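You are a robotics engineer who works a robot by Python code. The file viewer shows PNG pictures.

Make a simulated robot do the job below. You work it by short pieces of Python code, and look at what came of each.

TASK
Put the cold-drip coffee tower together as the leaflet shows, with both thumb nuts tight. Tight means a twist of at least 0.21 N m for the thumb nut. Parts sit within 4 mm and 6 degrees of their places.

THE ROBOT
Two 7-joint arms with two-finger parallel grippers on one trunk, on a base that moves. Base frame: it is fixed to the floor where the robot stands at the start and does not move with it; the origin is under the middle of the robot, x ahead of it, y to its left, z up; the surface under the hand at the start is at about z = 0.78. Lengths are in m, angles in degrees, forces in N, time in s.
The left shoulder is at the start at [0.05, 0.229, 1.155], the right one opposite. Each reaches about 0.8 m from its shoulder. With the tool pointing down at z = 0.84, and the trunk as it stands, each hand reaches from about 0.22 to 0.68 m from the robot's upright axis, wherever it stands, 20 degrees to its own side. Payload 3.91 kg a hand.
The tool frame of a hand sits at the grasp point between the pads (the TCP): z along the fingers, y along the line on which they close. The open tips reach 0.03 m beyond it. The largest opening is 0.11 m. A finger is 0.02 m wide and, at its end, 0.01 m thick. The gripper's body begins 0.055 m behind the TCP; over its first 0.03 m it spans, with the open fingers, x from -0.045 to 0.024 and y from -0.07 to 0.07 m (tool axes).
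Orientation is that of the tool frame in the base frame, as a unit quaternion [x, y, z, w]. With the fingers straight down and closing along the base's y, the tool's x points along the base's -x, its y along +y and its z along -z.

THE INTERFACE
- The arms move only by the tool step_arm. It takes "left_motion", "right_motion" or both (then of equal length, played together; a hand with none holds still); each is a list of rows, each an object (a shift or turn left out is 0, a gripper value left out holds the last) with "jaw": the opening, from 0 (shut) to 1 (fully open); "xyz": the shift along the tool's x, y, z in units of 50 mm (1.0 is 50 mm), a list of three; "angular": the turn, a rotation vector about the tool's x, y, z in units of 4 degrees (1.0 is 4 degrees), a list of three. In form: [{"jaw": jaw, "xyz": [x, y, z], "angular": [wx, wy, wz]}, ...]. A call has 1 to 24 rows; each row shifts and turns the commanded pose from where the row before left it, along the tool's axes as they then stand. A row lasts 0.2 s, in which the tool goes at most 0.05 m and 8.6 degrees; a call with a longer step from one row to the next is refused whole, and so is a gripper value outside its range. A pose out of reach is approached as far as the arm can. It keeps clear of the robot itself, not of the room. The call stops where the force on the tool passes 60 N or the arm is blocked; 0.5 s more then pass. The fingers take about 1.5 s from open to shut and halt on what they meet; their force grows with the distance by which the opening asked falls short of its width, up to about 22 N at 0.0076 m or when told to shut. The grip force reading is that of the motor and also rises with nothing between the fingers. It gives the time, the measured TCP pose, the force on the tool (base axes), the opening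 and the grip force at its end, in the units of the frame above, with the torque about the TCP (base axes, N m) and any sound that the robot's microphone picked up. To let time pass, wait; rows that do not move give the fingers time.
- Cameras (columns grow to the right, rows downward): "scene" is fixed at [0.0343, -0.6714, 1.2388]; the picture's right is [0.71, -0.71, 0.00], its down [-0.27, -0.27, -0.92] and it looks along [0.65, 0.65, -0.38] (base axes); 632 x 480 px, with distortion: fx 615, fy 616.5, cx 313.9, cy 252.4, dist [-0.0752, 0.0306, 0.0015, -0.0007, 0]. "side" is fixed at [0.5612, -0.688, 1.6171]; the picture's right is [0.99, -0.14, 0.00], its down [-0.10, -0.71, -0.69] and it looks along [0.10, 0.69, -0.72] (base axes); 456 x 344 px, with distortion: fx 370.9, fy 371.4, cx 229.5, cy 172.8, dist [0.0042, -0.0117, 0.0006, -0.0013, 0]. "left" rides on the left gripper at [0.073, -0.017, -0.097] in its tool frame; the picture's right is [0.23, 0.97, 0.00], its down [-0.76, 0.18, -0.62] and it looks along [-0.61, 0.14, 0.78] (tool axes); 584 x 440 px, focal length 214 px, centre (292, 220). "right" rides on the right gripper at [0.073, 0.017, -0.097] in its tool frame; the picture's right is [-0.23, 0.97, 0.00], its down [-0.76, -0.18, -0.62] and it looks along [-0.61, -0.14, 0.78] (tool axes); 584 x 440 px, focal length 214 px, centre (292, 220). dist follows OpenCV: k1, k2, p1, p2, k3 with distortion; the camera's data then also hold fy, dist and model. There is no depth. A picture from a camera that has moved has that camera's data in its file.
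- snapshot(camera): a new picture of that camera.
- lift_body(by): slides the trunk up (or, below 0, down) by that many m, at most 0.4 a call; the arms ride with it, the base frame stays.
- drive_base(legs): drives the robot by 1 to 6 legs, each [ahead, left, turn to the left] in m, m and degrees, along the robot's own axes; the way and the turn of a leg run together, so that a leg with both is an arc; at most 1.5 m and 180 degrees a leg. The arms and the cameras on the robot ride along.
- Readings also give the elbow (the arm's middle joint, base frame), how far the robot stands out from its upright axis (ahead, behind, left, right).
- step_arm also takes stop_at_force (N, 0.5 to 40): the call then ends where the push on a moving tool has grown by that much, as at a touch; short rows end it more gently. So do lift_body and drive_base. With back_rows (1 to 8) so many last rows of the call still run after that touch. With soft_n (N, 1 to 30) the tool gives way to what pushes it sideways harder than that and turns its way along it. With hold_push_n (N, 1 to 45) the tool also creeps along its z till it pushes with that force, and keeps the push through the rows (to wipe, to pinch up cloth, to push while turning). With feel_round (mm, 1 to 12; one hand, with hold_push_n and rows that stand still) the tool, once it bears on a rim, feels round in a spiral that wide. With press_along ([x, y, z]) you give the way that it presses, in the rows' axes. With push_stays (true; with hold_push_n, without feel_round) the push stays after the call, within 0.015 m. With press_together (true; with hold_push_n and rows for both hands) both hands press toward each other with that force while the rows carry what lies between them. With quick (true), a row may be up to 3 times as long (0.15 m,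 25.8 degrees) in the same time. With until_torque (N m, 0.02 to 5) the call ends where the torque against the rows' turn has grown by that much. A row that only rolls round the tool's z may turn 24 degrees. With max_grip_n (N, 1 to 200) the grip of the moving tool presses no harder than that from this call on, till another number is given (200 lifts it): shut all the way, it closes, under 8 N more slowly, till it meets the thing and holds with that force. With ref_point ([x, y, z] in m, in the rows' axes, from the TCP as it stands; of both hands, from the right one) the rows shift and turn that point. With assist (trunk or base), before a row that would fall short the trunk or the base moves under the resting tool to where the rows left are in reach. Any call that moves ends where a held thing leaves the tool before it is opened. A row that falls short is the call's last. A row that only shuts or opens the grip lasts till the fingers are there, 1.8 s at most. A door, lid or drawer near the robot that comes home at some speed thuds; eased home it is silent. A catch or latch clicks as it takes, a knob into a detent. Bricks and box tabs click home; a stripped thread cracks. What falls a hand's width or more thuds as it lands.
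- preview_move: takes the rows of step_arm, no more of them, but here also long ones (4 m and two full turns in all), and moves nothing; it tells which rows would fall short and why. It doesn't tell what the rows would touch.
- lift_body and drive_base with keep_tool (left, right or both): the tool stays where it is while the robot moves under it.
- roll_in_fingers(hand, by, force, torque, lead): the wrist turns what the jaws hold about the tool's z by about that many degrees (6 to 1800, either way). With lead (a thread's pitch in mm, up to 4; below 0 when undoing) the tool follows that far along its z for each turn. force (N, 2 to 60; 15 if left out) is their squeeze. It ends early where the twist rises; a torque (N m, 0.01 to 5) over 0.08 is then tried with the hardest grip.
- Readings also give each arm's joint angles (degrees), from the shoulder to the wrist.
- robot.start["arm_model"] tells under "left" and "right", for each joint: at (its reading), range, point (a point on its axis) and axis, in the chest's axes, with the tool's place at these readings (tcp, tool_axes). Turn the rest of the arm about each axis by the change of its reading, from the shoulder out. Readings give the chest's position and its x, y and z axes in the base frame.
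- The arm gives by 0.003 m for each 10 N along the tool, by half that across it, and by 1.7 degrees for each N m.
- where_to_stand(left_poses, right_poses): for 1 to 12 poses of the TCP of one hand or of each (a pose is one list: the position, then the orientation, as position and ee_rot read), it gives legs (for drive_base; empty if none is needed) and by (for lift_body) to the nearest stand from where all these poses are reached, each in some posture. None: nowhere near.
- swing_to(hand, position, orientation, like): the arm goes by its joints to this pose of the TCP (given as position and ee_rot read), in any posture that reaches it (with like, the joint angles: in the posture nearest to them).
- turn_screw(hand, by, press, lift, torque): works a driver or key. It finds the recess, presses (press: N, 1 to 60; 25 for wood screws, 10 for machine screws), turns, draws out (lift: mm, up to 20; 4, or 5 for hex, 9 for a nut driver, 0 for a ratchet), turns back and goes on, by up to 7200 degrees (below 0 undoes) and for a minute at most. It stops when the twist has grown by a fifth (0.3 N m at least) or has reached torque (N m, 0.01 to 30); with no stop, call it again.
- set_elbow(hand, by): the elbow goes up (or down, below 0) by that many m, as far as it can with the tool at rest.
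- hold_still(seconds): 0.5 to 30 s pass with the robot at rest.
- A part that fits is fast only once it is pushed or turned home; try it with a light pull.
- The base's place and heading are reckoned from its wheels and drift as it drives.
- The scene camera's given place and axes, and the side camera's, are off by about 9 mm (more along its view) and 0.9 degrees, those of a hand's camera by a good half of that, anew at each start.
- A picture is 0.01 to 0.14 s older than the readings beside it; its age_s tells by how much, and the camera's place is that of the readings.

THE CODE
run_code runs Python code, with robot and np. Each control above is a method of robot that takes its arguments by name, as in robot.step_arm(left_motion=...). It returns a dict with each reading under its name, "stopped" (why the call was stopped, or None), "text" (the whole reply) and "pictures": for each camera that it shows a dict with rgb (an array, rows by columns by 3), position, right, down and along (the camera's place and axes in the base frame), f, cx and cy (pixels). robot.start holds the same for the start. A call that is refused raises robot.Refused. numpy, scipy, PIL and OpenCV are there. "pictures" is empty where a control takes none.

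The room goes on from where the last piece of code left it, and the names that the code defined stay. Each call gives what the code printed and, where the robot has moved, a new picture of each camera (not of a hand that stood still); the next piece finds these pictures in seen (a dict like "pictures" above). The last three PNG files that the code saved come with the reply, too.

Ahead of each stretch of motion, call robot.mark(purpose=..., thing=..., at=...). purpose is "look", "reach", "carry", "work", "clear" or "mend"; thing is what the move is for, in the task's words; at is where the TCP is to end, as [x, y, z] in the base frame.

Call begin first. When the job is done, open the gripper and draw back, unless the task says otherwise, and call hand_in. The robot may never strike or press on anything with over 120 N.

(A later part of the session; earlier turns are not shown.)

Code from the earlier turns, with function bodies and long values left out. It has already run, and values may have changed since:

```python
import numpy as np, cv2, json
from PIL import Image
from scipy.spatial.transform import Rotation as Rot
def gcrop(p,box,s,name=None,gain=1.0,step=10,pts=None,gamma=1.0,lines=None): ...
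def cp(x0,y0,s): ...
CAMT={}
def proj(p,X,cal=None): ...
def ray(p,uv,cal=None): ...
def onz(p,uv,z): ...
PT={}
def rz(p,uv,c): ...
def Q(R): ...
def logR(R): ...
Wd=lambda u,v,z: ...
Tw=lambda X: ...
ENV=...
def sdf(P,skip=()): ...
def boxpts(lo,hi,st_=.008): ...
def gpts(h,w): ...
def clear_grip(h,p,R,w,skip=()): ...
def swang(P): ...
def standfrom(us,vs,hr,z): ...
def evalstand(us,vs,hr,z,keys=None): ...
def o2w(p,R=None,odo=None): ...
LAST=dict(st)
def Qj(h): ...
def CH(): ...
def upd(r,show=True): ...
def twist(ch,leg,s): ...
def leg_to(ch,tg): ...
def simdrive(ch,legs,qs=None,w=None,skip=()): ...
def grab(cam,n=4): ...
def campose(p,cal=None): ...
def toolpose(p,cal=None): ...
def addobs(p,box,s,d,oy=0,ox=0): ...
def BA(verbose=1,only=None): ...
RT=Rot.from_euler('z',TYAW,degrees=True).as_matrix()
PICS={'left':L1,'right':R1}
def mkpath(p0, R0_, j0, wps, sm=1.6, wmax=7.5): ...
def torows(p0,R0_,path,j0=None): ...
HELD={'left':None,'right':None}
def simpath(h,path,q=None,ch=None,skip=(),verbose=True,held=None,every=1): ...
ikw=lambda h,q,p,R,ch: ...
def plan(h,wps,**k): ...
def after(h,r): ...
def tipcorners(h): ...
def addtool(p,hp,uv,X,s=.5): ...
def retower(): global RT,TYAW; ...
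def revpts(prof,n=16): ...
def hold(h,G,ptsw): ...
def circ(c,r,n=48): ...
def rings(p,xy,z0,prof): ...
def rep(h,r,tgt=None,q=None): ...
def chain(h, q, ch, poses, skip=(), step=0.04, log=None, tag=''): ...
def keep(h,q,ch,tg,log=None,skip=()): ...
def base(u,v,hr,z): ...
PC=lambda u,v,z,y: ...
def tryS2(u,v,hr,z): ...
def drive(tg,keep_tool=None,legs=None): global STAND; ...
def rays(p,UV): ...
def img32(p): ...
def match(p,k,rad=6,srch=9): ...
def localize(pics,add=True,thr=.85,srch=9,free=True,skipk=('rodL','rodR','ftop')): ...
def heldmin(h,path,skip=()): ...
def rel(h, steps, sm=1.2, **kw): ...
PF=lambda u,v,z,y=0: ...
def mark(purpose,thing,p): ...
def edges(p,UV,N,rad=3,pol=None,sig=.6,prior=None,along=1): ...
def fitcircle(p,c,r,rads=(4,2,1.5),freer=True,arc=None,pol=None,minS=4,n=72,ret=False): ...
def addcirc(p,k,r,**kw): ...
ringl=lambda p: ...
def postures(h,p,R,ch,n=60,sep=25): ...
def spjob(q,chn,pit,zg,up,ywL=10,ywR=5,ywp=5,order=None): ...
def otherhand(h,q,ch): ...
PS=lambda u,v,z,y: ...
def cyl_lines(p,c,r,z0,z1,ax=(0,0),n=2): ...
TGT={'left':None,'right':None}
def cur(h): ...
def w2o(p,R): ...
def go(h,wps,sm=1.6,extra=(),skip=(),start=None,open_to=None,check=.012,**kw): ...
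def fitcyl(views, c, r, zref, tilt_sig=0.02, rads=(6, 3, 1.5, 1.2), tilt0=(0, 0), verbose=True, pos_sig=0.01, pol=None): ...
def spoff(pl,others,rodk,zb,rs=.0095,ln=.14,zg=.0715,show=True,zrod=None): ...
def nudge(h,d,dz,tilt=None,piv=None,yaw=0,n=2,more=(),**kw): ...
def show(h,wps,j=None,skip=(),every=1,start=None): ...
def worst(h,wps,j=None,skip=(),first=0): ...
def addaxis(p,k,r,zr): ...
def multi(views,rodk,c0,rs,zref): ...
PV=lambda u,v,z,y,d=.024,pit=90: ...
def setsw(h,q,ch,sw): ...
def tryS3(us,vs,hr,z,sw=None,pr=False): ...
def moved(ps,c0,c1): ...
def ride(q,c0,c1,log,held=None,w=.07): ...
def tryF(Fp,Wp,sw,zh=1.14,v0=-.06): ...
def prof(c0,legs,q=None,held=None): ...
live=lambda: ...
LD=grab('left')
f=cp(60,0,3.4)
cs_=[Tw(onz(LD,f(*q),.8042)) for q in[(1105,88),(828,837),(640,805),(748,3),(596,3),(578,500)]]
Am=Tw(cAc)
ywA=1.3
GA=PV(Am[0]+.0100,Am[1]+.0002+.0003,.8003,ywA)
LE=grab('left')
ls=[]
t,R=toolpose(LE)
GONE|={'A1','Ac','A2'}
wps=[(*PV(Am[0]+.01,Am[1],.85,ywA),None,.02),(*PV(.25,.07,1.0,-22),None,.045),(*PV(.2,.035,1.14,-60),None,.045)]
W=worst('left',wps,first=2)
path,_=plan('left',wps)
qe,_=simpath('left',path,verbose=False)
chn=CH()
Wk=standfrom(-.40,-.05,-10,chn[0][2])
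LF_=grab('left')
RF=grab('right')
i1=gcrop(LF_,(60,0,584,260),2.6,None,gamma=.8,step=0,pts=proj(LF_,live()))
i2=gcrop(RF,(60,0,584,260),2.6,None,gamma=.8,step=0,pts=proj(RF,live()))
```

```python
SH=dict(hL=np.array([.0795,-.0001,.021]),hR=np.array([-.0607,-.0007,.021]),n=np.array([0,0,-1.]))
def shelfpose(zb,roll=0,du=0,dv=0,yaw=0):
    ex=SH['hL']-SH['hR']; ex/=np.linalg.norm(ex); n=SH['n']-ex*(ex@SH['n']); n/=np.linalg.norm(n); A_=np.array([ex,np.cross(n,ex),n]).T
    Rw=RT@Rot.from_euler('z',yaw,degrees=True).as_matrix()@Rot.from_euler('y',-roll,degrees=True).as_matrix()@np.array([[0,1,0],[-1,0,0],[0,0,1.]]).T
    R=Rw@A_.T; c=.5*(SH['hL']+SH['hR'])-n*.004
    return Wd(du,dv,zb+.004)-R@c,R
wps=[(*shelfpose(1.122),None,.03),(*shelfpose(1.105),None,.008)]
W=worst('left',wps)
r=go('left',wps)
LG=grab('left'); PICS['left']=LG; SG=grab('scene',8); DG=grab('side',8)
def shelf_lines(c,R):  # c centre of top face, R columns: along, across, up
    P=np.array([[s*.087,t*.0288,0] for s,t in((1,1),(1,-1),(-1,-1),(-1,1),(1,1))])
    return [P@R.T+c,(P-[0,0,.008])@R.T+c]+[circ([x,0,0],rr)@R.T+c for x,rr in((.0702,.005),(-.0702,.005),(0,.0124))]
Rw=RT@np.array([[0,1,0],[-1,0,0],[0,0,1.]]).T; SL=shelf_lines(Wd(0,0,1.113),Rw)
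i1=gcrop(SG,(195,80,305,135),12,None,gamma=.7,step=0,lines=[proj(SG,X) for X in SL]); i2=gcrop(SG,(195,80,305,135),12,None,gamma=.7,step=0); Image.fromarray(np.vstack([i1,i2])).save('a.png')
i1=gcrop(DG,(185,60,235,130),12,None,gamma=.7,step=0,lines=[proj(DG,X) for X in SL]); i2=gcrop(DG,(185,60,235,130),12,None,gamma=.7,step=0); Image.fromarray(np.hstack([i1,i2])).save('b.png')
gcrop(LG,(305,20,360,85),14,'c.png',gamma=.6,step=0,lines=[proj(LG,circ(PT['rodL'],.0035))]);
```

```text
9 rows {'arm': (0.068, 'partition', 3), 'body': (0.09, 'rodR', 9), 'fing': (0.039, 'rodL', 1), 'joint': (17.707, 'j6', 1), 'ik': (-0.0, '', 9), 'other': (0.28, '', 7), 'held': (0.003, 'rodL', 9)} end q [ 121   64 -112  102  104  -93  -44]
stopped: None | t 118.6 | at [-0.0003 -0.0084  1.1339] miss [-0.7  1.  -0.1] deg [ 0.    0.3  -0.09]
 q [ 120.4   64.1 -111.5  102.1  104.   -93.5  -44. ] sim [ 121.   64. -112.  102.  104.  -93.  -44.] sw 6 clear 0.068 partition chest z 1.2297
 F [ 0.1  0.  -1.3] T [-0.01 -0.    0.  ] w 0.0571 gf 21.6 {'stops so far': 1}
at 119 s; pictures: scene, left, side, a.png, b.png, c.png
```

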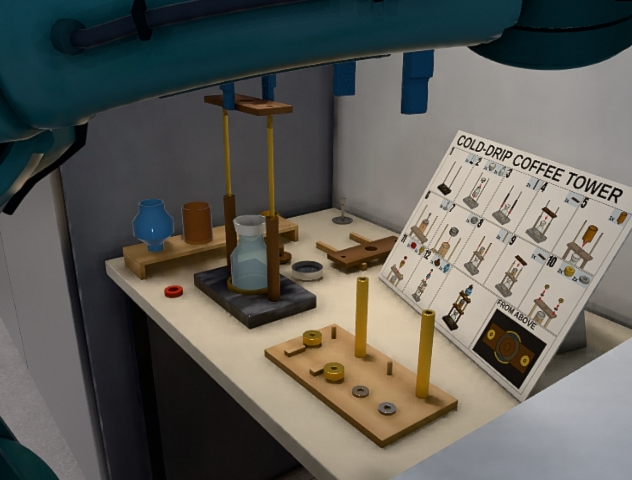

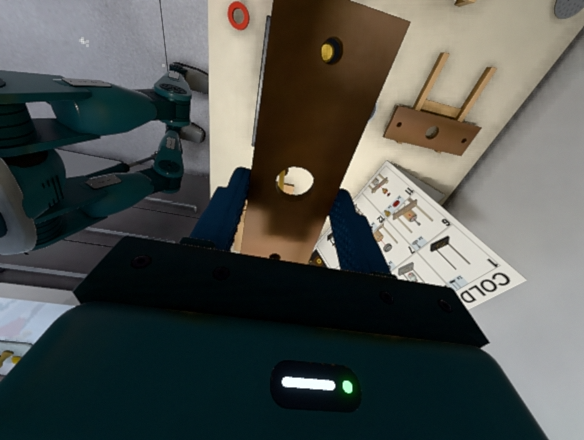

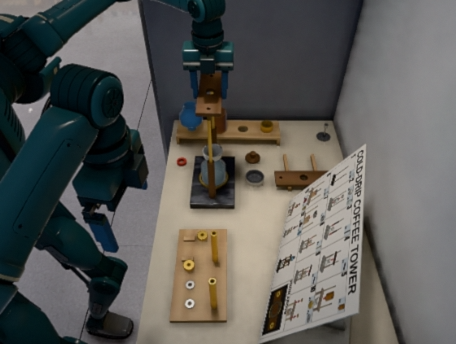

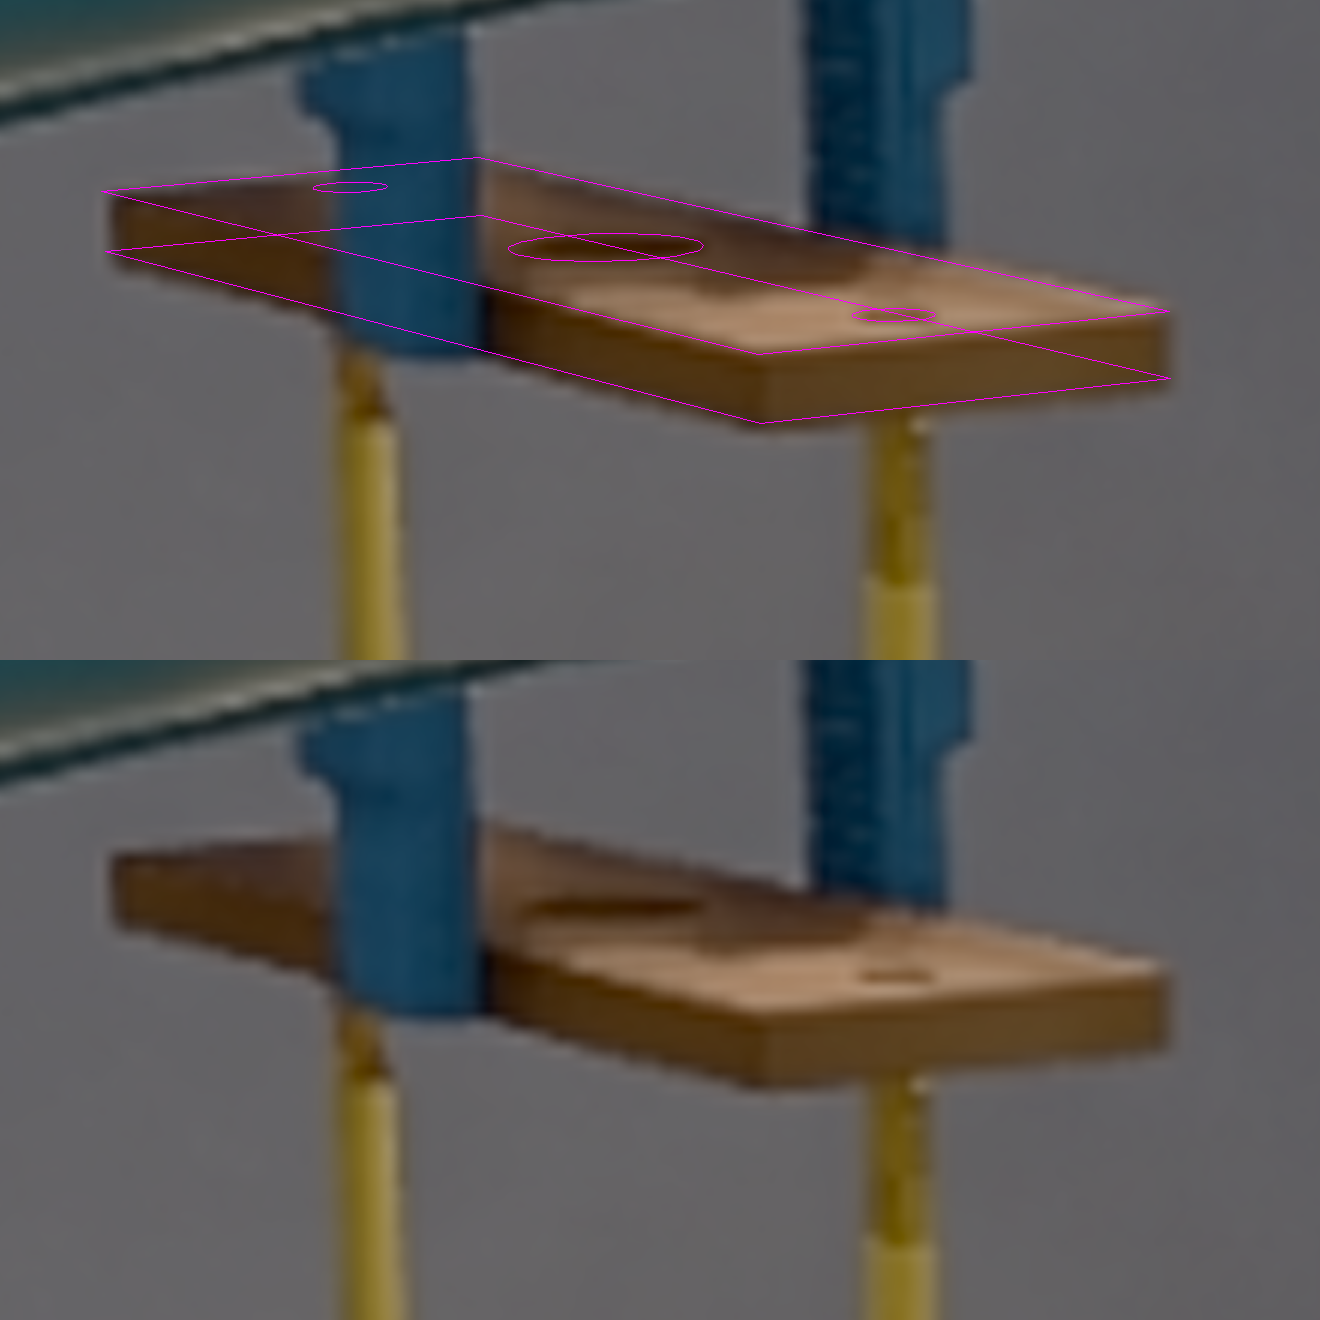

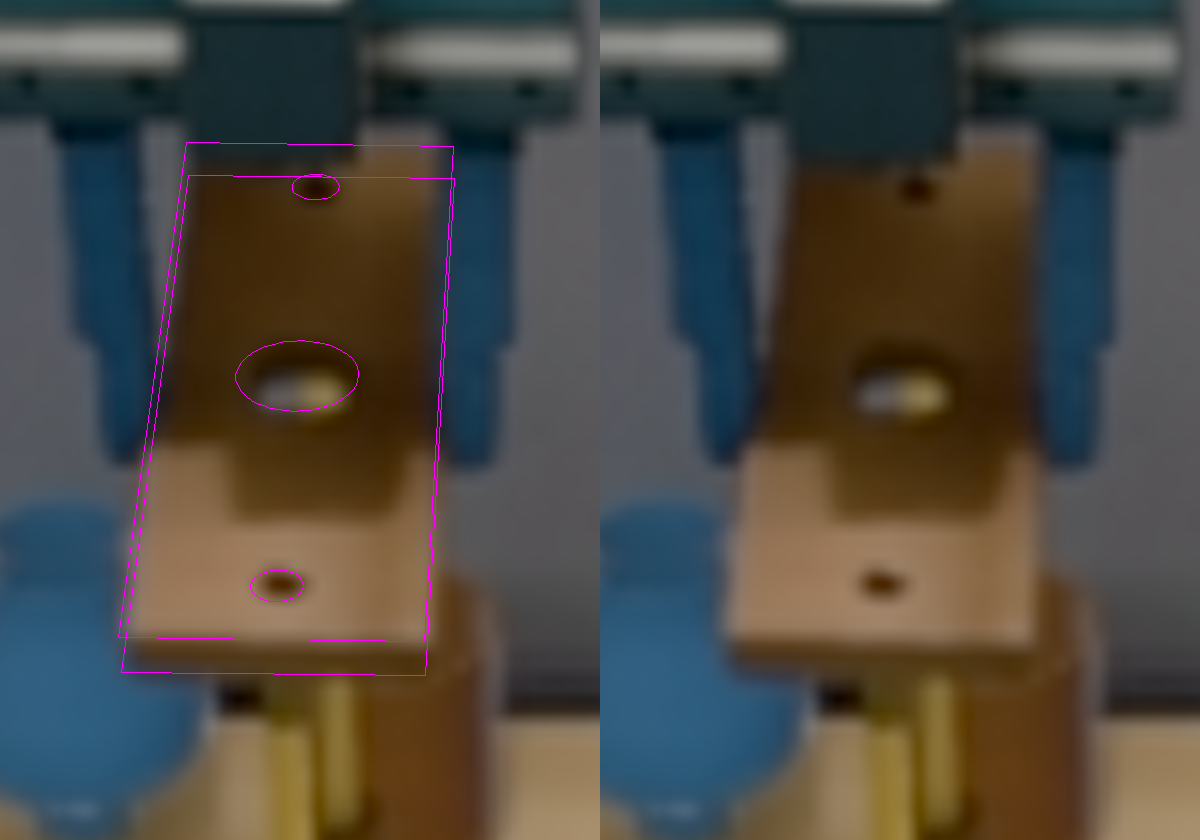

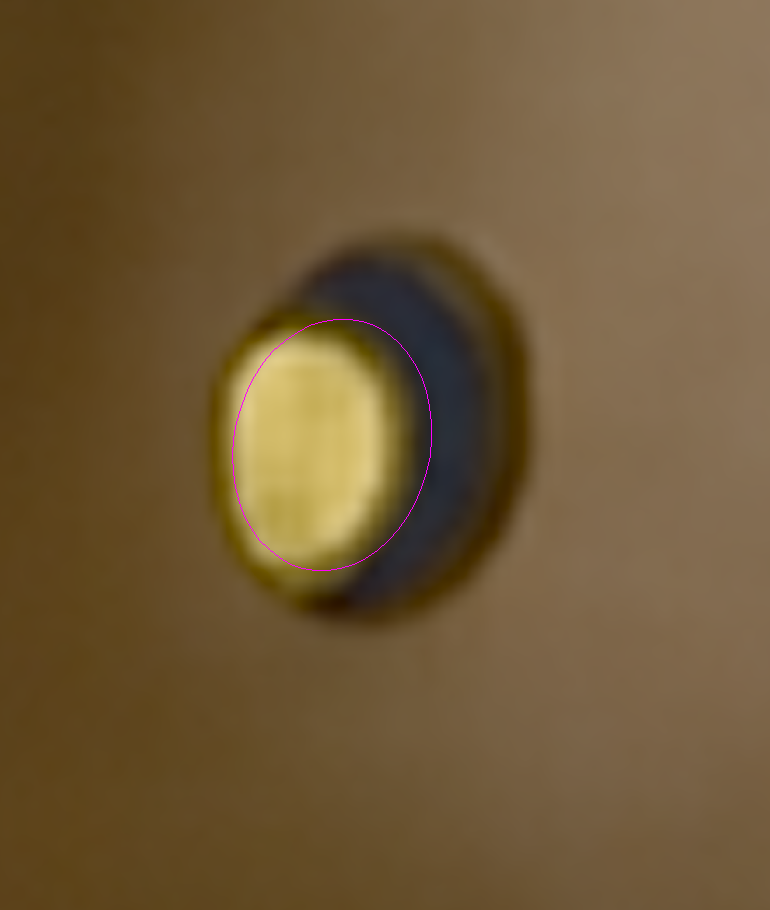

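```python
def blob(p,uv,rx,ry,dark=True):
    I=img32(p).mean(2); uv=np.array(uv,float)
    for it in range(4):
        gx,gy=np.meshgrid(np.linspace(-rx,rx,41),np.linspace(-ry,ry,41)); V=cv2.remap(I,(uv[0]+gx).astype(np.float32),(uv[1]+gy).astype(np.float32),cv2.INTER_CUBIC)
        rr=np.hypot(gx/rx,gy/ry); ring=(rr>.8)&(rr<1.0); A_=np.c_[gx[ring],gy[ring],np.ones(ring.sum())]; co=np.linalg.lstsq(A_,V[ring],rcond=None)[0]
        w=(co[0]*gx+co[1]*gy+co[2]-V)*(1 if dark else -1); w=np.clip(w-.2*w[rr<.9].max(),0,None)*(rr<.9); uv=uv+[(w*gx).sum()/w.sum(),(w*gy).sum()/w.sum()]
    return uv
def shelfmeas(LG,SG,DG,zt,tipz=1.101,hand=True,rtip=.0035):
    eq=[]
    if hand:
        t,R=toolpose(LG); hL=t+R@SH['hL']
        ch_,rh=fitcircle(LG,hL,.005,rads=(2.5,1.5,1),freer=True,arc=(-110,110))
        ct,rt=fitcircle(LG,np.r_[PT['rodL'][:2],tipz+hL[2]-zt],rtip,rads=(4,2.5,1.5,1),pol=(-1,-1,-.4),arc=(-100,100),freer=False)
        d=(ct-ch_)@RT*1000; print('hand: L needs',np.round(d[:2],2),' (hole from grip model:',np.round((ct-hL)@RT*1000,2)[:2],')')
        gcrop(LG,(305,20,360,85),14,'c.png',gamma=.6,step=0,lines=[proj(LG,circ(ch_,rh)),proj(LG,circ(ct,rt))])
    for p,k,rx,ry,zr in((DG,'rodR',3.5,2.4,(1.0,1.07)),(DG,'rodL',3,1.8,None),(SG,'rodR',5.5,1.8,(1.0,1.075))):
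        rod=PT[k]
        if zr: rod,_,_=fitcyl([(p,[zr])],PT[k],.004,1.09,tilt_sig=.001,verbose=False,pos_sig=.001)
        uv=blob(p,proj(p,np.r_[PT[k][:2],zt]),rx,ry); o,dd=ray(p,uv); n=np.array([dd[1],-dd[0]])/np.linalg.norm(dd[:2])
        print(p['cam'],k,'normal',np.round((np.r_[n,0]@RT)[:2],2),'needs %.2f'%((rod[:2]-o[:2])@n*1000),'(model rod %.2f)'%((PT[k][:2]-o[:2])@n*1000),'z at rod %.4f'%rz(p,uv,rod)[1])
shelfmeas(LG,SG,DG,1.113)
```

```text
circle [-0.0001  0.0704  1.113 ] moved mm [-0.1 -0.2] r 0.0050 inl 71/72
  circle [-0.0016  0.0696  1.101 ] moved mm [-1.6 -0.6] r 0.0035 inl 43/72
hand: L needs [-1.56 -0.83]  (hole from grip model: [-1.61 -1.06] )
side rodR normal [1.   0.09] needs -0.61 (model rod -0.95) z at rod 1.1131
side rodL normal [1.   0.07] needs -0.66 (model rod -0.66) z at rod 1.1123
scene rodR normal [ 0.85 -0.52] needs -0.11 (model rod -0.38) z at rod 1.1129
at 119 s; pictures: c.png
```

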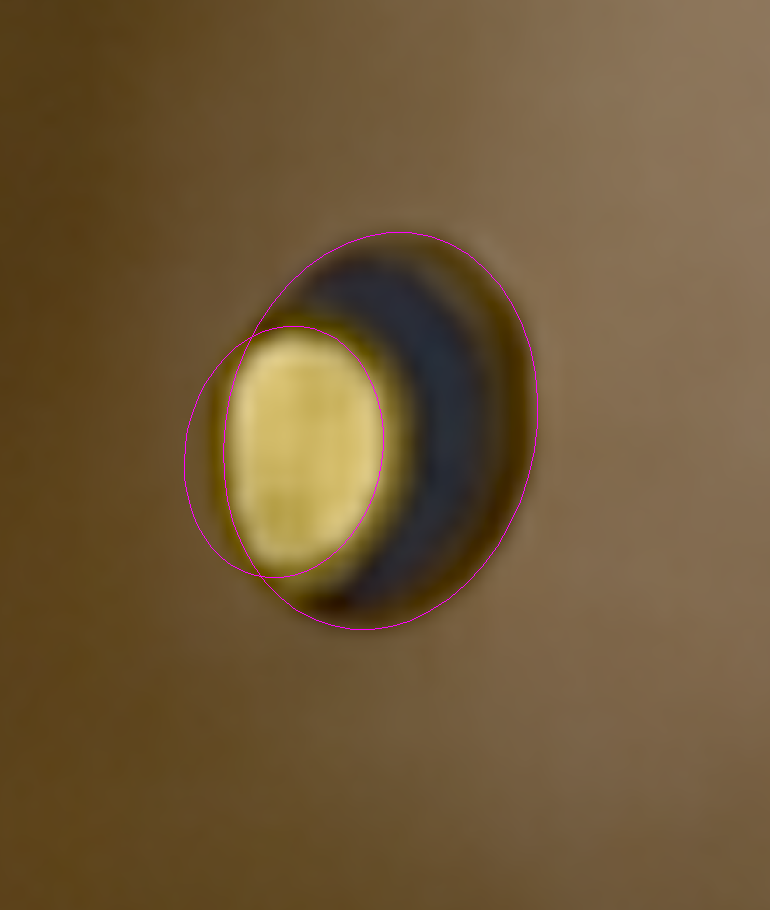

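```python
import inspect
print(cur('left'), TGT['left'])
print(list(ENV.keys()))
```

```text
(array([0.6188, 0.0635, 1.134 ]), array([[ 0.1601,  0.9871, -0.0018],
       [ 0.9871, -0.1601,  0.    ],
       [-0.0003, -0.0018, -1.    ]])) (array([0.6242, 0.0663, 1.134 ]), array([[ 0.1505,  0.9886,  0.    ],
       [ 0.9886, -0.1505,  0.    ],
       [ 0.    ,  0.    , -1.    ]]))
['table', 'partition', 'wall', 'counter', 'base', 'rodL', 'rodR', 'rack', 'tray', 'globe', 'globe_n', 'chamber', 'valve', 'filter', 'lid', 'lid_k', 'sieve', 'gasket', 'bs1', 'bs2', 'nut1', 'nut2', 'shelfB', 'leaflet', 'carafe', 'carafe_n', 'funnel', 'spL', 'spR']
at 119 s; pictures: none, as the robot has not moved
```

```python
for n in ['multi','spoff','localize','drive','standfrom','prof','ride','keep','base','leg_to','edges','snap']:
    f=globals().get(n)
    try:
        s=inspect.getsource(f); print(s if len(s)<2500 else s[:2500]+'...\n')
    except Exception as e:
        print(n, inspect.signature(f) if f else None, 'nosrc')
print({k:(np.round(Tw(v),4) if np.shape(v)==(3,) else v) for k,v in PT.items()}); print(GONE)
```

```text
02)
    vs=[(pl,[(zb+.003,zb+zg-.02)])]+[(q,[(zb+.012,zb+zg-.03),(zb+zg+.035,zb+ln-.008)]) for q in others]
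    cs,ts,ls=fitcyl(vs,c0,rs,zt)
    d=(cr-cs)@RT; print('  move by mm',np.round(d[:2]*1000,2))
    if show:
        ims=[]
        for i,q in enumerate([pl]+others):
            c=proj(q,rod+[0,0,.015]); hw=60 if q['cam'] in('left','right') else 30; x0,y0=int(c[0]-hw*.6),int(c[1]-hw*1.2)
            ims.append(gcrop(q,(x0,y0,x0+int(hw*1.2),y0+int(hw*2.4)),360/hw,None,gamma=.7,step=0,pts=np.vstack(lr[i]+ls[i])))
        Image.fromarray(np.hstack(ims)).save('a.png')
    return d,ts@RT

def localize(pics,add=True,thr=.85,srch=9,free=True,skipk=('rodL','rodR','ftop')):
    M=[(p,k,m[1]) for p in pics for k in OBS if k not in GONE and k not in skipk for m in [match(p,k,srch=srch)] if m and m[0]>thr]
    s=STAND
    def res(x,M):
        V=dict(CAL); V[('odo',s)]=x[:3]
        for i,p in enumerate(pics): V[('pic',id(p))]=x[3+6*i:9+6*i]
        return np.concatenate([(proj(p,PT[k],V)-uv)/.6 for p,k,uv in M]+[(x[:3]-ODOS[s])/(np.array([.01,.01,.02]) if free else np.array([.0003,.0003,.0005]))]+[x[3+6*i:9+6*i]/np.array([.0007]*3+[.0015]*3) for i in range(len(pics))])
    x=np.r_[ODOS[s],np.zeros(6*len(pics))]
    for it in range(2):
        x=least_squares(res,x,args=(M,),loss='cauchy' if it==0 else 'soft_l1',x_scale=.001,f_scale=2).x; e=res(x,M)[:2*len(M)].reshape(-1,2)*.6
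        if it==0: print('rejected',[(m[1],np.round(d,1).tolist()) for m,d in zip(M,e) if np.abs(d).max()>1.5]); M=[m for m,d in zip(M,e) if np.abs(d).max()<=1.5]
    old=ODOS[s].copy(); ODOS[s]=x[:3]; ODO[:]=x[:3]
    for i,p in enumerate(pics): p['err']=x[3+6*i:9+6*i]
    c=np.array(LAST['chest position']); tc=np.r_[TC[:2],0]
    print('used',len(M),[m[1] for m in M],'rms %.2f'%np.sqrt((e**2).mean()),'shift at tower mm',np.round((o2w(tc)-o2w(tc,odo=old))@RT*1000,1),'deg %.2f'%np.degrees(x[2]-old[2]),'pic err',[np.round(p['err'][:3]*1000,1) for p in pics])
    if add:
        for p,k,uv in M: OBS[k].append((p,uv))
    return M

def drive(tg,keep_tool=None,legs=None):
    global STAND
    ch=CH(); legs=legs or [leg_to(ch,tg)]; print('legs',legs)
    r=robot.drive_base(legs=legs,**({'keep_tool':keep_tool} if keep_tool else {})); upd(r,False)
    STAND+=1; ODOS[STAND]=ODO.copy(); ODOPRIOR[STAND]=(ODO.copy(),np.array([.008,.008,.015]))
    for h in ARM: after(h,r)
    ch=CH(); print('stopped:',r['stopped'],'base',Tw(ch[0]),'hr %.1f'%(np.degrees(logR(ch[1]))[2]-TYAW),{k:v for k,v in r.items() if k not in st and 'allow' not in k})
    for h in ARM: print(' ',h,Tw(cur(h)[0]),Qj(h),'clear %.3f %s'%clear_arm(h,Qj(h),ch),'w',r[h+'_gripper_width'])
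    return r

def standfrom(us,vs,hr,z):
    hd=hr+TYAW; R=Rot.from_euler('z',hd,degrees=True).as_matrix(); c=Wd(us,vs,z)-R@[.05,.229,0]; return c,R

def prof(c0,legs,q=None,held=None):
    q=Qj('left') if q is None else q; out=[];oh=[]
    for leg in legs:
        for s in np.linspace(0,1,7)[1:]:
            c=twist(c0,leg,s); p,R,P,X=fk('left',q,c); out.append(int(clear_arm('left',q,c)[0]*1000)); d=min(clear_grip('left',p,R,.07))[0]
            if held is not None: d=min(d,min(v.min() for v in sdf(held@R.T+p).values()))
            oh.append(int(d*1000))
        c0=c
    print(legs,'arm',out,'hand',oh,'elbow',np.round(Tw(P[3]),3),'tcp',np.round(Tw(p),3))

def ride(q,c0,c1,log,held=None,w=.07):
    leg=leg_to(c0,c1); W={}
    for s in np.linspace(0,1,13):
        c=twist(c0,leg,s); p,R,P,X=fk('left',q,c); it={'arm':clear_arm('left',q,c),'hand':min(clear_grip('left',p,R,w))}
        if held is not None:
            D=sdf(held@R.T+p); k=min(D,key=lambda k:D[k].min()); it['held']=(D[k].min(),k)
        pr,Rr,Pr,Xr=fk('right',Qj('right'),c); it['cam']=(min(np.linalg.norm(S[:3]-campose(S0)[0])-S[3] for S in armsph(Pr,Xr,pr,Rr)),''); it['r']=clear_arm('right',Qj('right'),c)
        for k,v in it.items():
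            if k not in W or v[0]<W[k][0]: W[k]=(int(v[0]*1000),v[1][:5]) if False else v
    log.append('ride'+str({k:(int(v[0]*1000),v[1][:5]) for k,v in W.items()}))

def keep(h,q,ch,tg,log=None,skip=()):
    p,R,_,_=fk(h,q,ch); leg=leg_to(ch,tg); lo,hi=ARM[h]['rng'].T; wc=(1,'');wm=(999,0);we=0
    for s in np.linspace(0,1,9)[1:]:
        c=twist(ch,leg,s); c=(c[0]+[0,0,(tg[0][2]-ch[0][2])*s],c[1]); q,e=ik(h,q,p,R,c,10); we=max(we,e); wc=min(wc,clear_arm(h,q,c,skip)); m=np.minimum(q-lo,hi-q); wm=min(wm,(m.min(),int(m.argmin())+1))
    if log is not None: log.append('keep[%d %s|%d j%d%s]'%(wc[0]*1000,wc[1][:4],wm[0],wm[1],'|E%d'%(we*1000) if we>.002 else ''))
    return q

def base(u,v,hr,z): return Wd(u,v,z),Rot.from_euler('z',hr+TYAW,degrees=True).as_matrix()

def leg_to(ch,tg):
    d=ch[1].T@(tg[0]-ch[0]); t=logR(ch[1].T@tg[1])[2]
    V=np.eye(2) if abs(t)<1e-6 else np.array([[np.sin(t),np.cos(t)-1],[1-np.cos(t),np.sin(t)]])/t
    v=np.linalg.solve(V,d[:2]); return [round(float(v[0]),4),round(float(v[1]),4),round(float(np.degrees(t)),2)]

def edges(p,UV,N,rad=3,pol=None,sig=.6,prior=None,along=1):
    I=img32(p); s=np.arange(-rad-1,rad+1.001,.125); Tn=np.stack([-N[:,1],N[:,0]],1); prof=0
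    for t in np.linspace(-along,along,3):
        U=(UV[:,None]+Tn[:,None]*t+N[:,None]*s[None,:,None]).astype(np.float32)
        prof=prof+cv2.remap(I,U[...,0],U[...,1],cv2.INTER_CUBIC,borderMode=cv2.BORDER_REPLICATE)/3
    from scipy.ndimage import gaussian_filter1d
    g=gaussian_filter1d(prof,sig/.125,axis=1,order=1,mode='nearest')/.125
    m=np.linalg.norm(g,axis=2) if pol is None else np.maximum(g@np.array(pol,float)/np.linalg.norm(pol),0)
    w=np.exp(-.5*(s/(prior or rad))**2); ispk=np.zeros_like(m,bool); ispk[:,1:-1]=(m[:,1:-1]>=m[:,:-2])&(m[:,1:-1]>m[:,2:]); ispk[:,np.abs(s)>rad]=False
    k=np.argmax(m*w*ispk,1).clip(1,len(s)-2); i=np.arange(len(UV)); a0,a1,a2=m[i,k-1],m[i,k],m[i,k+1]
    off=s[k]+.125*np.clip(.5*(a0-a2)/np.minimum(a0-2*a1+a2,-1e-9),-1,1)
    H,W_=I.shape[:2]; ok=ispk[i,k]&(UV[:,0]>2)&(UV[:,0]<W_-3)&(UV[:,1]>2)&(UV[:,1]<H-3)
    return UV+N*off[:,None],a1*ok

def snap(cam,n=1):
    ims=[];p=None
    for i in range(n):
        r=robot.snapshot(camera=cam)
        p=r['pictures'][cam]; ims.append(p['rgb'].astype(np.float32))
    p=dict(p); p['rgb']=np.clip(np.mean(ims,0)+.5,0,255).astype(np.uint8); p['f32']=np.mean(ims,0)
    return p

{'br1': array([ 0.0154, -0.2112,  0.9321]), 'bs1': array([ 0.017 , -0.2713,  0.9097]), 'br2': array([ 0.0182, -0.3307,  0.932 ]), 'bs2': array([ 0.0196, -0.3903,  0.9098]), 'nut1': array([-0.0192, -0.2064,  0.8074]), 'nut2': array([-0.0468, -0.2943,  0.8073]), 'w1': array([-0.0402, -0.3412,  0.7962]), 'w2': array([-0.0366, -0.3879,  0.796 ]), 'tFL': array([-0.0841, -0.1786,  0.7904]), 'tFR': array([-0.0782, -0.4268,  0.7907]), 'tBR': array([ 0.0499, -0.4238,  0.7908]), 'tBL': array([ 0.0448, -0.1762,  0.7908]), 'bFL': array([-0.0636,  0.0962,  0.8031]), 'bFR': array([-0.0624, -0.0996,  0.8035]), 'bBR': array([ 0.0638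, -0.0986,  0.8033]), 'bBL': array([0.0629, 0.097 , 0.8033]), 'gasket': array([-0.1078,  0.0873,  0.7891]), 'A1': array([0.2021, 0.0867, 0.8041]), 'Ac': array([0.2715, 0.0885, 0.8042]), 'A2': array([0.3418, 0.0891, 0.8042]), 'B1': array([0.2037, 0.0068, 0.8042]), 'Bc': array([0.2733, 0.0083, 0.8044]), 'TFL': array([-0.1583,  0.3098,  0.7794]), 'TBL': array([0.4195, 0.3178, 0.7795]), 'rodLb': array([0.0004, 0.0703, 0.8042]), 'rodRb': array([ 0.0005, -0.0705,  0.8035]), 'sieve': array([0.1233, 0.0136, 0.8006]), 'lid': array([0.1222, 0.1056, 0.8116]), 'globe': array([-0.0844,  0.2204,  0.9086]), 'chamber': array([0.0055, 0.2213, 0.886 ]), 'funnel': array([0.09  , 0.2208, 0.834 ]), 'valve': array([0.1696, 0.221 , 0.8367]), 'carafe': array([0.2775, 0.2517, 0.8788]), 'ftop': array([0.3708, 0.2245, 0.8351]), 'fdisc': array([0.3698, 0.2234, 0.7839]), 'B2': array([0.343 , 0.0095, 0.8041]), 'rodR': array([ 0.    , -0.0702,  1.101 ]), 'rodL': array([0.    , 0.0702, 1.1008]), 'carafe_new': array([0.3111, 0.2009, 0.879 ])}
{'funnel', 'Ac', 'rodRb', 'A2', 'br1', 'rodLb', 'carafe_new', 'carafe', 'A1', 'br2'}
at 119 s; pictures: none, as the robot has not moved
```

```python
p,R=cur('left'); print(Tw(p))
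for roll in (0,-4,4,-5):
    for zb in (1.07,1.0,.97,.944):
        P=shelfpose(zb,roll); G=gpts('left',.0571)[0]@P[1].T+P[0]; D=sdf(G)
        print(roll,zb,np.round(Tw(P[0]),4),'tool z',np.round(P[1][:,2]@RT,3),'rodL %.4f rodR %.4f'%(D['rodL'].min(),D['rodR'].min()))
print(SH)
cam=CAMT['left'][0]; print('cam pos',Tw(p+R@cam))
```

```text
[ 0.0002 -0.009   1.134 ]
0 1.07 [ 0.0004 -0.0094  1.099 ] tool z [ 0.  0. -1.] rodL 0.0736 rodR 0.0555
0 1.0 [ 0.0004 -0.0094  1.029 ] tool z [ 0.  0. -1.] rodL 0.0202 rodR 0.0106
0 0.97 [ 0.0004 -0.0094  0.999 ] tool z [ 0.  0. -1.] rodL 0.0019 rodR 0.0106
0 0.944 [ 0.0004 -0.0094  0.973 ] tool z [ 0.  0. -1.] rodL 0.0019 rodR 0.0106
-4 1.07 [ 0.0022 -0.0094  1.0989] tool z [-0.07  -0.    -0.998] rodL 0.0735 rodR 0.0556
-4 1.0 [ 0.0022 -0.0094  1.0289] tool z [-0.07  -0.    -0.998] rodL 0.0199 rodR 0.0106
-4 0.97 [ 0.0022 -0.0094  0.9989] tool z [-0.07  -0.    -0.998] rodL -0.0010 rodR 0.0106
-4 0.944 [ 0.0022 -0.0094  0.9729] tool z [-0.07  -0.    -0.998] rodL -0.0010 rodR 0.0106
4 1.07 [-0.0013 -0.0094  1.099 ] tool z [ 0.07   0.    -0.998] rodL 0.0735 rodR 0.0555
4 1.0 [-0.0013 -0.0094  1.029 ] tool z [ 0.07   0.    -0.998] rodL 0.0224 rodR 0.0107
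4 0.97 [-0.0013 -0.0094  0.999 ] tool z [ 0.07   0.    -0.998] rodL 0.0103 rodR 0.0106
4 0.944 [-0.0013 -0.0094  0.973 ] tool z [ 0.07   0.    -0.998] rodL 0.0103 rodR 0.0106
-5 1.07 [ 0.0026 -0.0094  1.0989] tool z [-0.087 -0.    -0.996] rodL 0.0736 rodR 0.0556
-5 1.0 [ 0.0026 -0.0094  1.0289] tool z [-0.087 -0.    -0.996] rodL 0.0199 rodR 0.0106
-5 0.97 [ 0.0026 -0.0094  0.9989] tool z [-0.087 -0.    -0.996] rodL 0.0001 rodR 0.0106
-5 0.944 [ 0.0026 -0.0094  0.9729] tool z [-0.087 -0.    -0.996] rodL -0.0020 rodR 0.0106
{'hL': array([ 0.0795, -0.0001,  0.021 ]), 'hR': array([-0.0607, -0.0007,  0.021 ]), 'n': array([ 0.,  0., -1.])}
cam pos [-0.0169  0.064   1.231 ]
at 119 s; pictures: none, as the robot has not moved
```

```python
h='left'
p,R=cur(h); print(Tw(p), np.round(np.array(LAST['left_force'])@RT,1))
r=nudge(h,[-.0008,-.0003],-.002,n=1,more=[(-.04,.005)],stop_at_force=4)
LG=grab('left',2); SG=grab('scene',2); DG=grab('side',2)
```

```text
[ 0.0002 -0.009   1.134 ] [ 0.1  0.  -1.3]
stopped: None | t 121.0 | at [-0.001  -0.0102  1.0912] miss [-0.4 -0.8 -0.7] deg [-0.    0.2   0.07]
 q [ 115.6   65.1 -112.6  104.1  100.6  -88.4  -43.1] sim [ 116.   65. -114.  104.  101.  -88.  -43.] sw 8 clear 0.065 partition chest z 1.2297
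 F [ 0.1 -0.4 -0.2] T [ 0.   -0.01  0.  ] w 0.0571 gf 22.0 {'stops so far': 1}
at 121 s; pictures: scene, left, side
```

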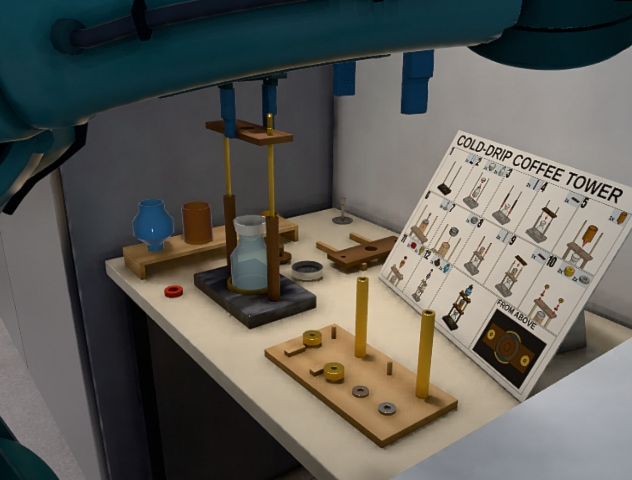

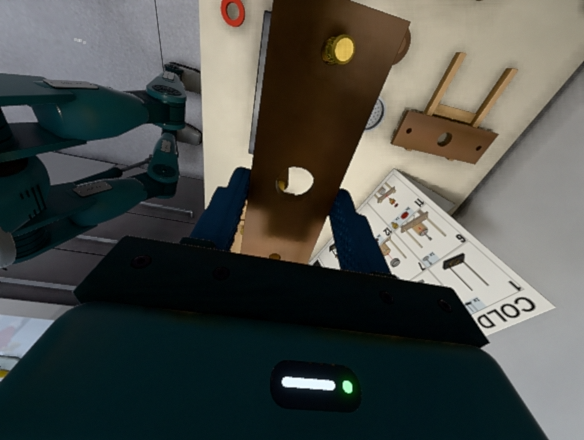

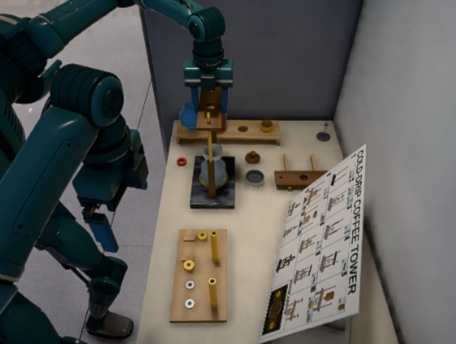

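```python
p,R=cur(h)
cS=p+R@(.5*(SH['hL']+SH['hR'])+[0,0,.0045]); print('shelf centre',Tw(cS))
Rr=Rot.from_rotvec(RT@np.array([0,-np.radians(3.5),0])).as_matrix()
def sp(zb,k=1,dv=.0003):
    c=cS+RT@np.array([.0002,dv,0]); c[2]=zb+.0045; Rk=Rot.from_rotvec(k*logR(Rr)).as_matrix()
    return c+Rk@(p-cS),Rk@R
print(sp(1.0)[1][:,2]@RT)
wps=[(*sp(1.01),None,.01),(*sp(.938),None,.01)]
worst(h,wps,skip=('rodL','rodR','spL','spR'))
for zb in(1.0,.97,.944):
    P=sp(zb); D=sdf(gpts('left',.0571)[0]@P[1].T+P[0]); print(zb,D['rodL'].min(),D['rodR'].min())
mark('carry','lower shelf',sp(.944)[0])
r=go(h,wps,sm=1.2,stop_at_force=4.5)
p2,R2=cur(h); print('shelf centre',Tw(p2+R2@(.5*(SH['hL']+SH['hR'])+[0,0,.0045])))
LG=grab('left',2); SG=grab('scene',2); DG=grab('side',2)
```

```text
shelf centre [-0.0012 -0.0003  1.0662]
[ 0.0581 -0.0005 -0.9983]
14 rows {'arm': (0.06, 'partition', 7), 'body': (0.1, 'funnel', 14), 'fing': (0.015, 'funnel', 14), 'joint': (27.116, 'j6', 1), 'ik': (-0.0, '', 14), 'other': (0.293, '', 1), 'held': (0.016, 'funnel', 14)} end q [ 103   65 -119  106   88  -69  -39]
1.0 0.023274606147365193 0.01080473076551626
0.97 0.009965305097450425 0.010743047352146063
0.944 0.009965305097450425 0.010743047352146063
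stopped: stopped in row 14 (left hand): the force on the tool changed by as much as was asked; the commanded pose now lies on the row's line, as far along as the tool got | t 126.7 | at [-0.0035 -0.0092  0.9748] miss [-1.4  0.2  6.8] deg [-0.33  0.11  0.13]
 q [ 102.8   65.6 -118.8  106.7   87.7  -69.8  -39.2] sim [ 103.   65. -119.  106.   88.  -69.  -39.] sw 15 clear 0.020 rodR chest z 1.2339
 F [-0.3 -0.5  1. ] T [ 0.    0.   -0.01] w 0.0571 gf 22.0 {'stops so far': 1, 'stopped in row 14 (left hand)': "the force on the tool changed by as much as was asked; the commanded pose now lies on the row's line, as far along as the tool got"}
shelf centre [-0.0025  0.0001  0.9492]
at 127 s; pictures: scene, left, side
```

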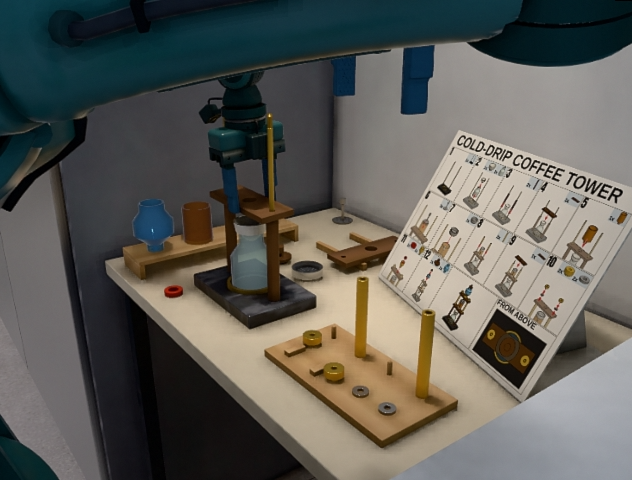

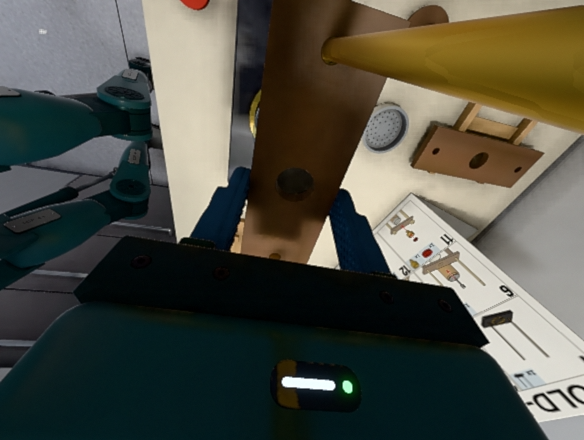

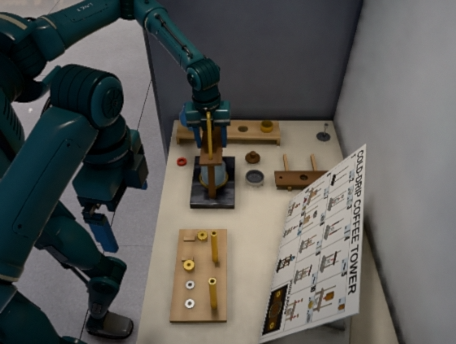

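```python
ENV['shelfA']=('b',(-.029,-.087,.944),(.029,.087,.9535))
p,R=cur(h)
c=Tw(PT['chamber']); print(c)
for ypick,pit in((-45,90),(-45,80),(-35,80),(-55,85)):
    HOV=PV(c[0],c[1],c[2]+.035,ypick,.03,pit)
    G=PV(c[0],c[1],c[2]-.028,ypick,.03,pit)
    up=p.copy(); up[2]=1.075
    mid=PV(0,.10,1.05,-82,.03,88)
    mid2=PV(0.003,.17,1.03,-60,.03,(88+pit)/2)
    wps=[(p+[0,0,.03],R,None,.025),(up,R,None,.04),(*mid,None,.04),(*mid2,.08,.04),(*HOV,.08,.03)]
    print(ypick,pit); worst(h,wps,j=.068,first=2); worst(h,wps+[(*G,.08,.02)],j=.068,first=8,skip=('chamber',))
show(h,wps+[(*G,.08,.02)],j=.068,skip=('chamber',));
```

```text
[0.0055 0.2213 0.886 ]
-45 90
15 rows {'arm': (0.021, 'rodR', 1), 'body': (0.011, 'rodR', 1), 'joint': (24.348, 'j3', 15), 'ik': (-0.0, '', 15), 'other': (0.296, '', 3), 'fing': (0.029, 'rodL', 6)} end q [ 102   79 -123   78   97  -70  -39]
18 rows {'arm': (0.021, 'rodR', 1), 'body': (0.011, 'rodR', 1), 'joint': (21.488, 'j3', 18), 'ik': (-0.0, '', 18), 'other': (0.296, '', 3), 'fing': (0.016, 'globe', 18)} end q [  93   75 -126   73  102  -59  -41]
-45 80
15 rows {'arm': (0.017, 'partition', 15), 'body': (0.011, 'rodR', 1), 'joint': (24.136, 'j3', 15), 'ik': (-0.0, '', 15), 'other': (0.296, '', 3), 'fing': (0.029, 'rodL', 6)} end q [ 103   85 -123   79  102  -64  -45]
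18 rows {'arm': (0.017, 'partition', 18), 'body': (0.011, 'rodR', 1), 'joint': (19.91, 'j3', 18), 'ik': (-0.0, '', 18), 'other': (0.296, '', 3), 'fing': (0.01, 'globe', 18)} end q [  94   80 -127   74  110  -52  -49]
-35 80
15 rows {'arm': (0.021, 'rodR', 1), 'body': (0.011, 'rodR', 1), 'joint': (24.003, 'j3', 15), 'ik': (-0.0, '', 15), 'other': (0.296, '', 3), 'fing': (0.029, 'rodL', 6)} end q [ 104   86 -123   81  100  -63  -33]
18 rows {'arm': (0.021, 'rodR', 1), 'body': (0.011, 'rodR', 1), 'joint': (19.401, 'j3', 18), 'ik': (-0.0, '', 18), 'other': (0.296, '', 3), 'fing': (0.019, 'globe', 18)} end q [  95   80 -128   76  107  -50  -36]
-55 85
15 rows {'arm': (0.021, 'rodR', 1), 'body': (0.011, 'rodR', 1), 'joint': (24.486, 'j3', 15), 'ik': (-0.0, '', 15), 'other': (0.296, '', 3), 'fing': (0.026, 'globe_n', 15)} end q [ 103   82 -123   78  100  -68  -52]
18 rows {'arm': (0.021, 'rodR', 1), 'body': (0.011, 'rodR', 1), 'joint': (21.155, 'j3', 18), 'ik': (-0.0, '', 18), 'other': (0.296, '', 3), 'fing': (0.006, 'globe', 18)} end q [  93   77 -126   72  107  -56  -55]
 1 [-0.004 -0.009  0.982] [ 104   66 -118  107   88  -71  -40] sw  14 el [-0.22  0.2   1.26] arm 0.021 rodR body 0.011 rodR fing 0.003 shelfA   
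 2 [-0.004 -0.009  1.006] [ 106   67 -117  107   90  -74  -40] sw  12 el [-0.22  0.2   1.26] arm 0.026 rodR body 0.011 rodR fing 0.022 shelfA   
 3 [-0.004 -0.009  1.042] [ 110   67 -115  108   93  -79  -41] sw   9 el [-0.23  0.2   1.27] arm 0.047 rodR body 0.011 rodR fing 0.052 rodR   
 4 [-0.003  0.001  1.07 ] [ 113   69 -114  107   96  -84  -43] sw   7 el [-0.23  0.21  1.28] arm 0.056 partition body 0.034 rodR fing 0.059 rodL   
 5 [-0.002  0.035  1.077] [ 115   72 -114  104   96  -86  -46] sw   5 el [-0.25  0.22  1.27] arm 0.046 partition body 0.031 rodL fing 0.034 rodL   
 6 [-0.001  0.073  1.079] [ 115   76 -114  100   97  -88  -51] sw   3 el [-0.27  0.23  1.27] arm 0.040 partition body 0.032 rodL fing 0.029 rodL   
 7 [0.    0.106 1.077] [ 116   79 -114   97   97  -89  -53] sw   2 el [-0.28  0.23  1.26] arm 0.039 partition body 0.033 rodL fing 0.033 rodL   
 8 [0.001 0.131 1.072] [ 116   81 -114   94   96  -89  -50] sw   2 el [-0.29  0.24  1.26] arm 0.039 partition body 0.031 rodL fing 0.046 rodL   
 9 [0.002 0.154 1.065] [ 115   82 -115   91   96  -88  -47] sw   2 el [-0.29  0.24  1.25] arm 0.040 partition body 0.037 rodL fing 0.060 rodL   
10 [0.002 0.173 1.052] [ 114   83 -116   89   95  -86  -46] sw   2 el [-0.3   0.24  1.25] arm 0.042 partition body 0.049 rodL fing 0.073 rodL   
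11 [0.003 0.187 1.028] [ 112   84 -117   87   95  -82  -47] sw   5 el [-0.3   0.24  1.24] arm 0.039 partition body 0.053 partition fing 0.078 shelfA   
12 [0.003 0.199 1.002] [ 109   84 -119   84   96  -77  -48] sw   9 el [-0.3   0.24  1.24] arm 0.037 partition body 0.041 partition fing 0.070 globe_n   
13 [0.004 0.212 0.975] [ 106   83 -121   81   98  -72  -50] sw  12 el [-0.3   0.24  1.24] arm 0.036 partition body 0.030 partition fing 0.045 globe_n   
14 [0.004 0.221 0.951] [ 103   82 -123   78  100  -68  -52] sw  17 el [-0.29  0.24  1.24] arm 0.030 partition body 0.021 partition fing 0.026 globe_n   
15 [0.004 0.223 0.93 ] [ 100   80 -124   76  102  -64  -53] sw  20 el [-0.28  0.24  1.23] arm 0.028 partition body 0.019 partition fing 0.019 globe   
16 [0.004 0.223 0.911] [  97   79 -125   75  104  -60  -54] sw  23 el [-0.28  0.23  1.23] arm 0.028 partition body 0.019 partition fing 0.008 globe   
17 [0.004 0.223 0.894] [  94   77 -126   73  106  -57  -55] sw  26 el [-0.27  0.23  1.23] arm 0.028 partition body 0.019 partition fing 0.007 globe   
18 [0.004 0.223 0.888] [  93   77 -126   72  107  -56  -55] sw  27 el [-0.27  0.23  1.23] arm 0.028 partition body 0.019 partition fing 0.006 globe
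at 127 s; pictures: none, as the robot has not moved
```

```python
for dep in(.02,.025):
  for pit in(90,85,80):
    out=[]
    for y in(-40,-45,-50,-60,-70,-80,-90):
        P=PV(0,0,1.024-dep,y,.03,pit); cg=clear_grip(h,*P,.07,skip=('shelfA',)); out.append('%d: %d %s/%d'%(y,cg[0][0]*1000,cg[0][1],cg[1][0]*1000))
    print(dep,pit,out)
for y in(-35,-40,-45):
  for pit in(90,85,80):
    G=PV(c[0],c[1],c[2]-.022,y,.03,pit); print(y,pit,clear_grip(h,*G,.075,skip=('chamber',)))
gcrop(SG,(120,170,310,300),5,'a.png',gamma=.7)
gcrop(DG,(170,100,300,170),7,'b.png',gamma=.7);
```

```text
0.02 90 ['-40: 17 rodR/29', '-45: 15 rodR/33', '-50: 12 rodR/37', '-60: 11 rodR/44', '-70: 15 rodR/50', '-80: 19 rodR/57', '-90: 20 rodR/63']
0.02 85 ['-40: 8 rodL/21', '-45: 12 rodL/26', '-50: 17 rodL/30', '-60: 18 rodR/37', '-70: 23 rodR/43', '-80: 26 rodR/50', '-90: 27 rodL/57']
0.02 80 ['-40: 1 rodL/14', '-45: 4 rodL/19', '-50: 8 rodL/23', '-60: 14 rodL/30', '-70: 20 rodL/36', '-80: 23 rodL/44', '-90: 24 rodL/51']
0.025 90 ['-40: 17 rodR/29', '-45: 15 rodR/33', '-50: 12 rodR/37', '-60: 11 rodR/44', '-70: 15 rodR/50', '-80: 19 rodR/57', '-90: 20 rodR/63']
0.025 85 ['-40: 8 rodL/21', '-45: 12 rodL/26', '-50: 16 rodL/30', '-60: 18 rodR/37', '-70: 23 rodR/43', '-80: 26 rodR/50', '-90: 23 rodL/57']
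0.025 80 ['-40: 0 rodL/14', '-45: 3 rodL/19', '-50: 7 rodL/23', '-60: 14 rodL/30', '-70: 19 rodL/36', '-80: 22 rodL/44', '-90: 23 rodL/51']
-35 90 [(0.0424, 'partition'), (0.0242, 'globe')]
-35 85 [(0.0361, 'partition'), (0.0224, 'globe')]
-35 80 [(0.0299, 'partition'), (0.0205, 'globe')]
-40 90 [(0.0438, 'partition'), (0.0202, 'globe')]
-40 85 [(0.0367, 'partition'), (0.0185, 'globe')]
-40 80 [(0.0298, 'partition'), (0.0166, 'globe')]
-45 90 [(0.0412, 'partition'), (0.0164, 'globe')]
-45 85 [(0.0328, 'partition'), (0.0149, 'globe')]
-45 80 [(0.025, 'partition'), (0.0129, 'globe')]
at 127 s; pictures: a.png, b.png
```

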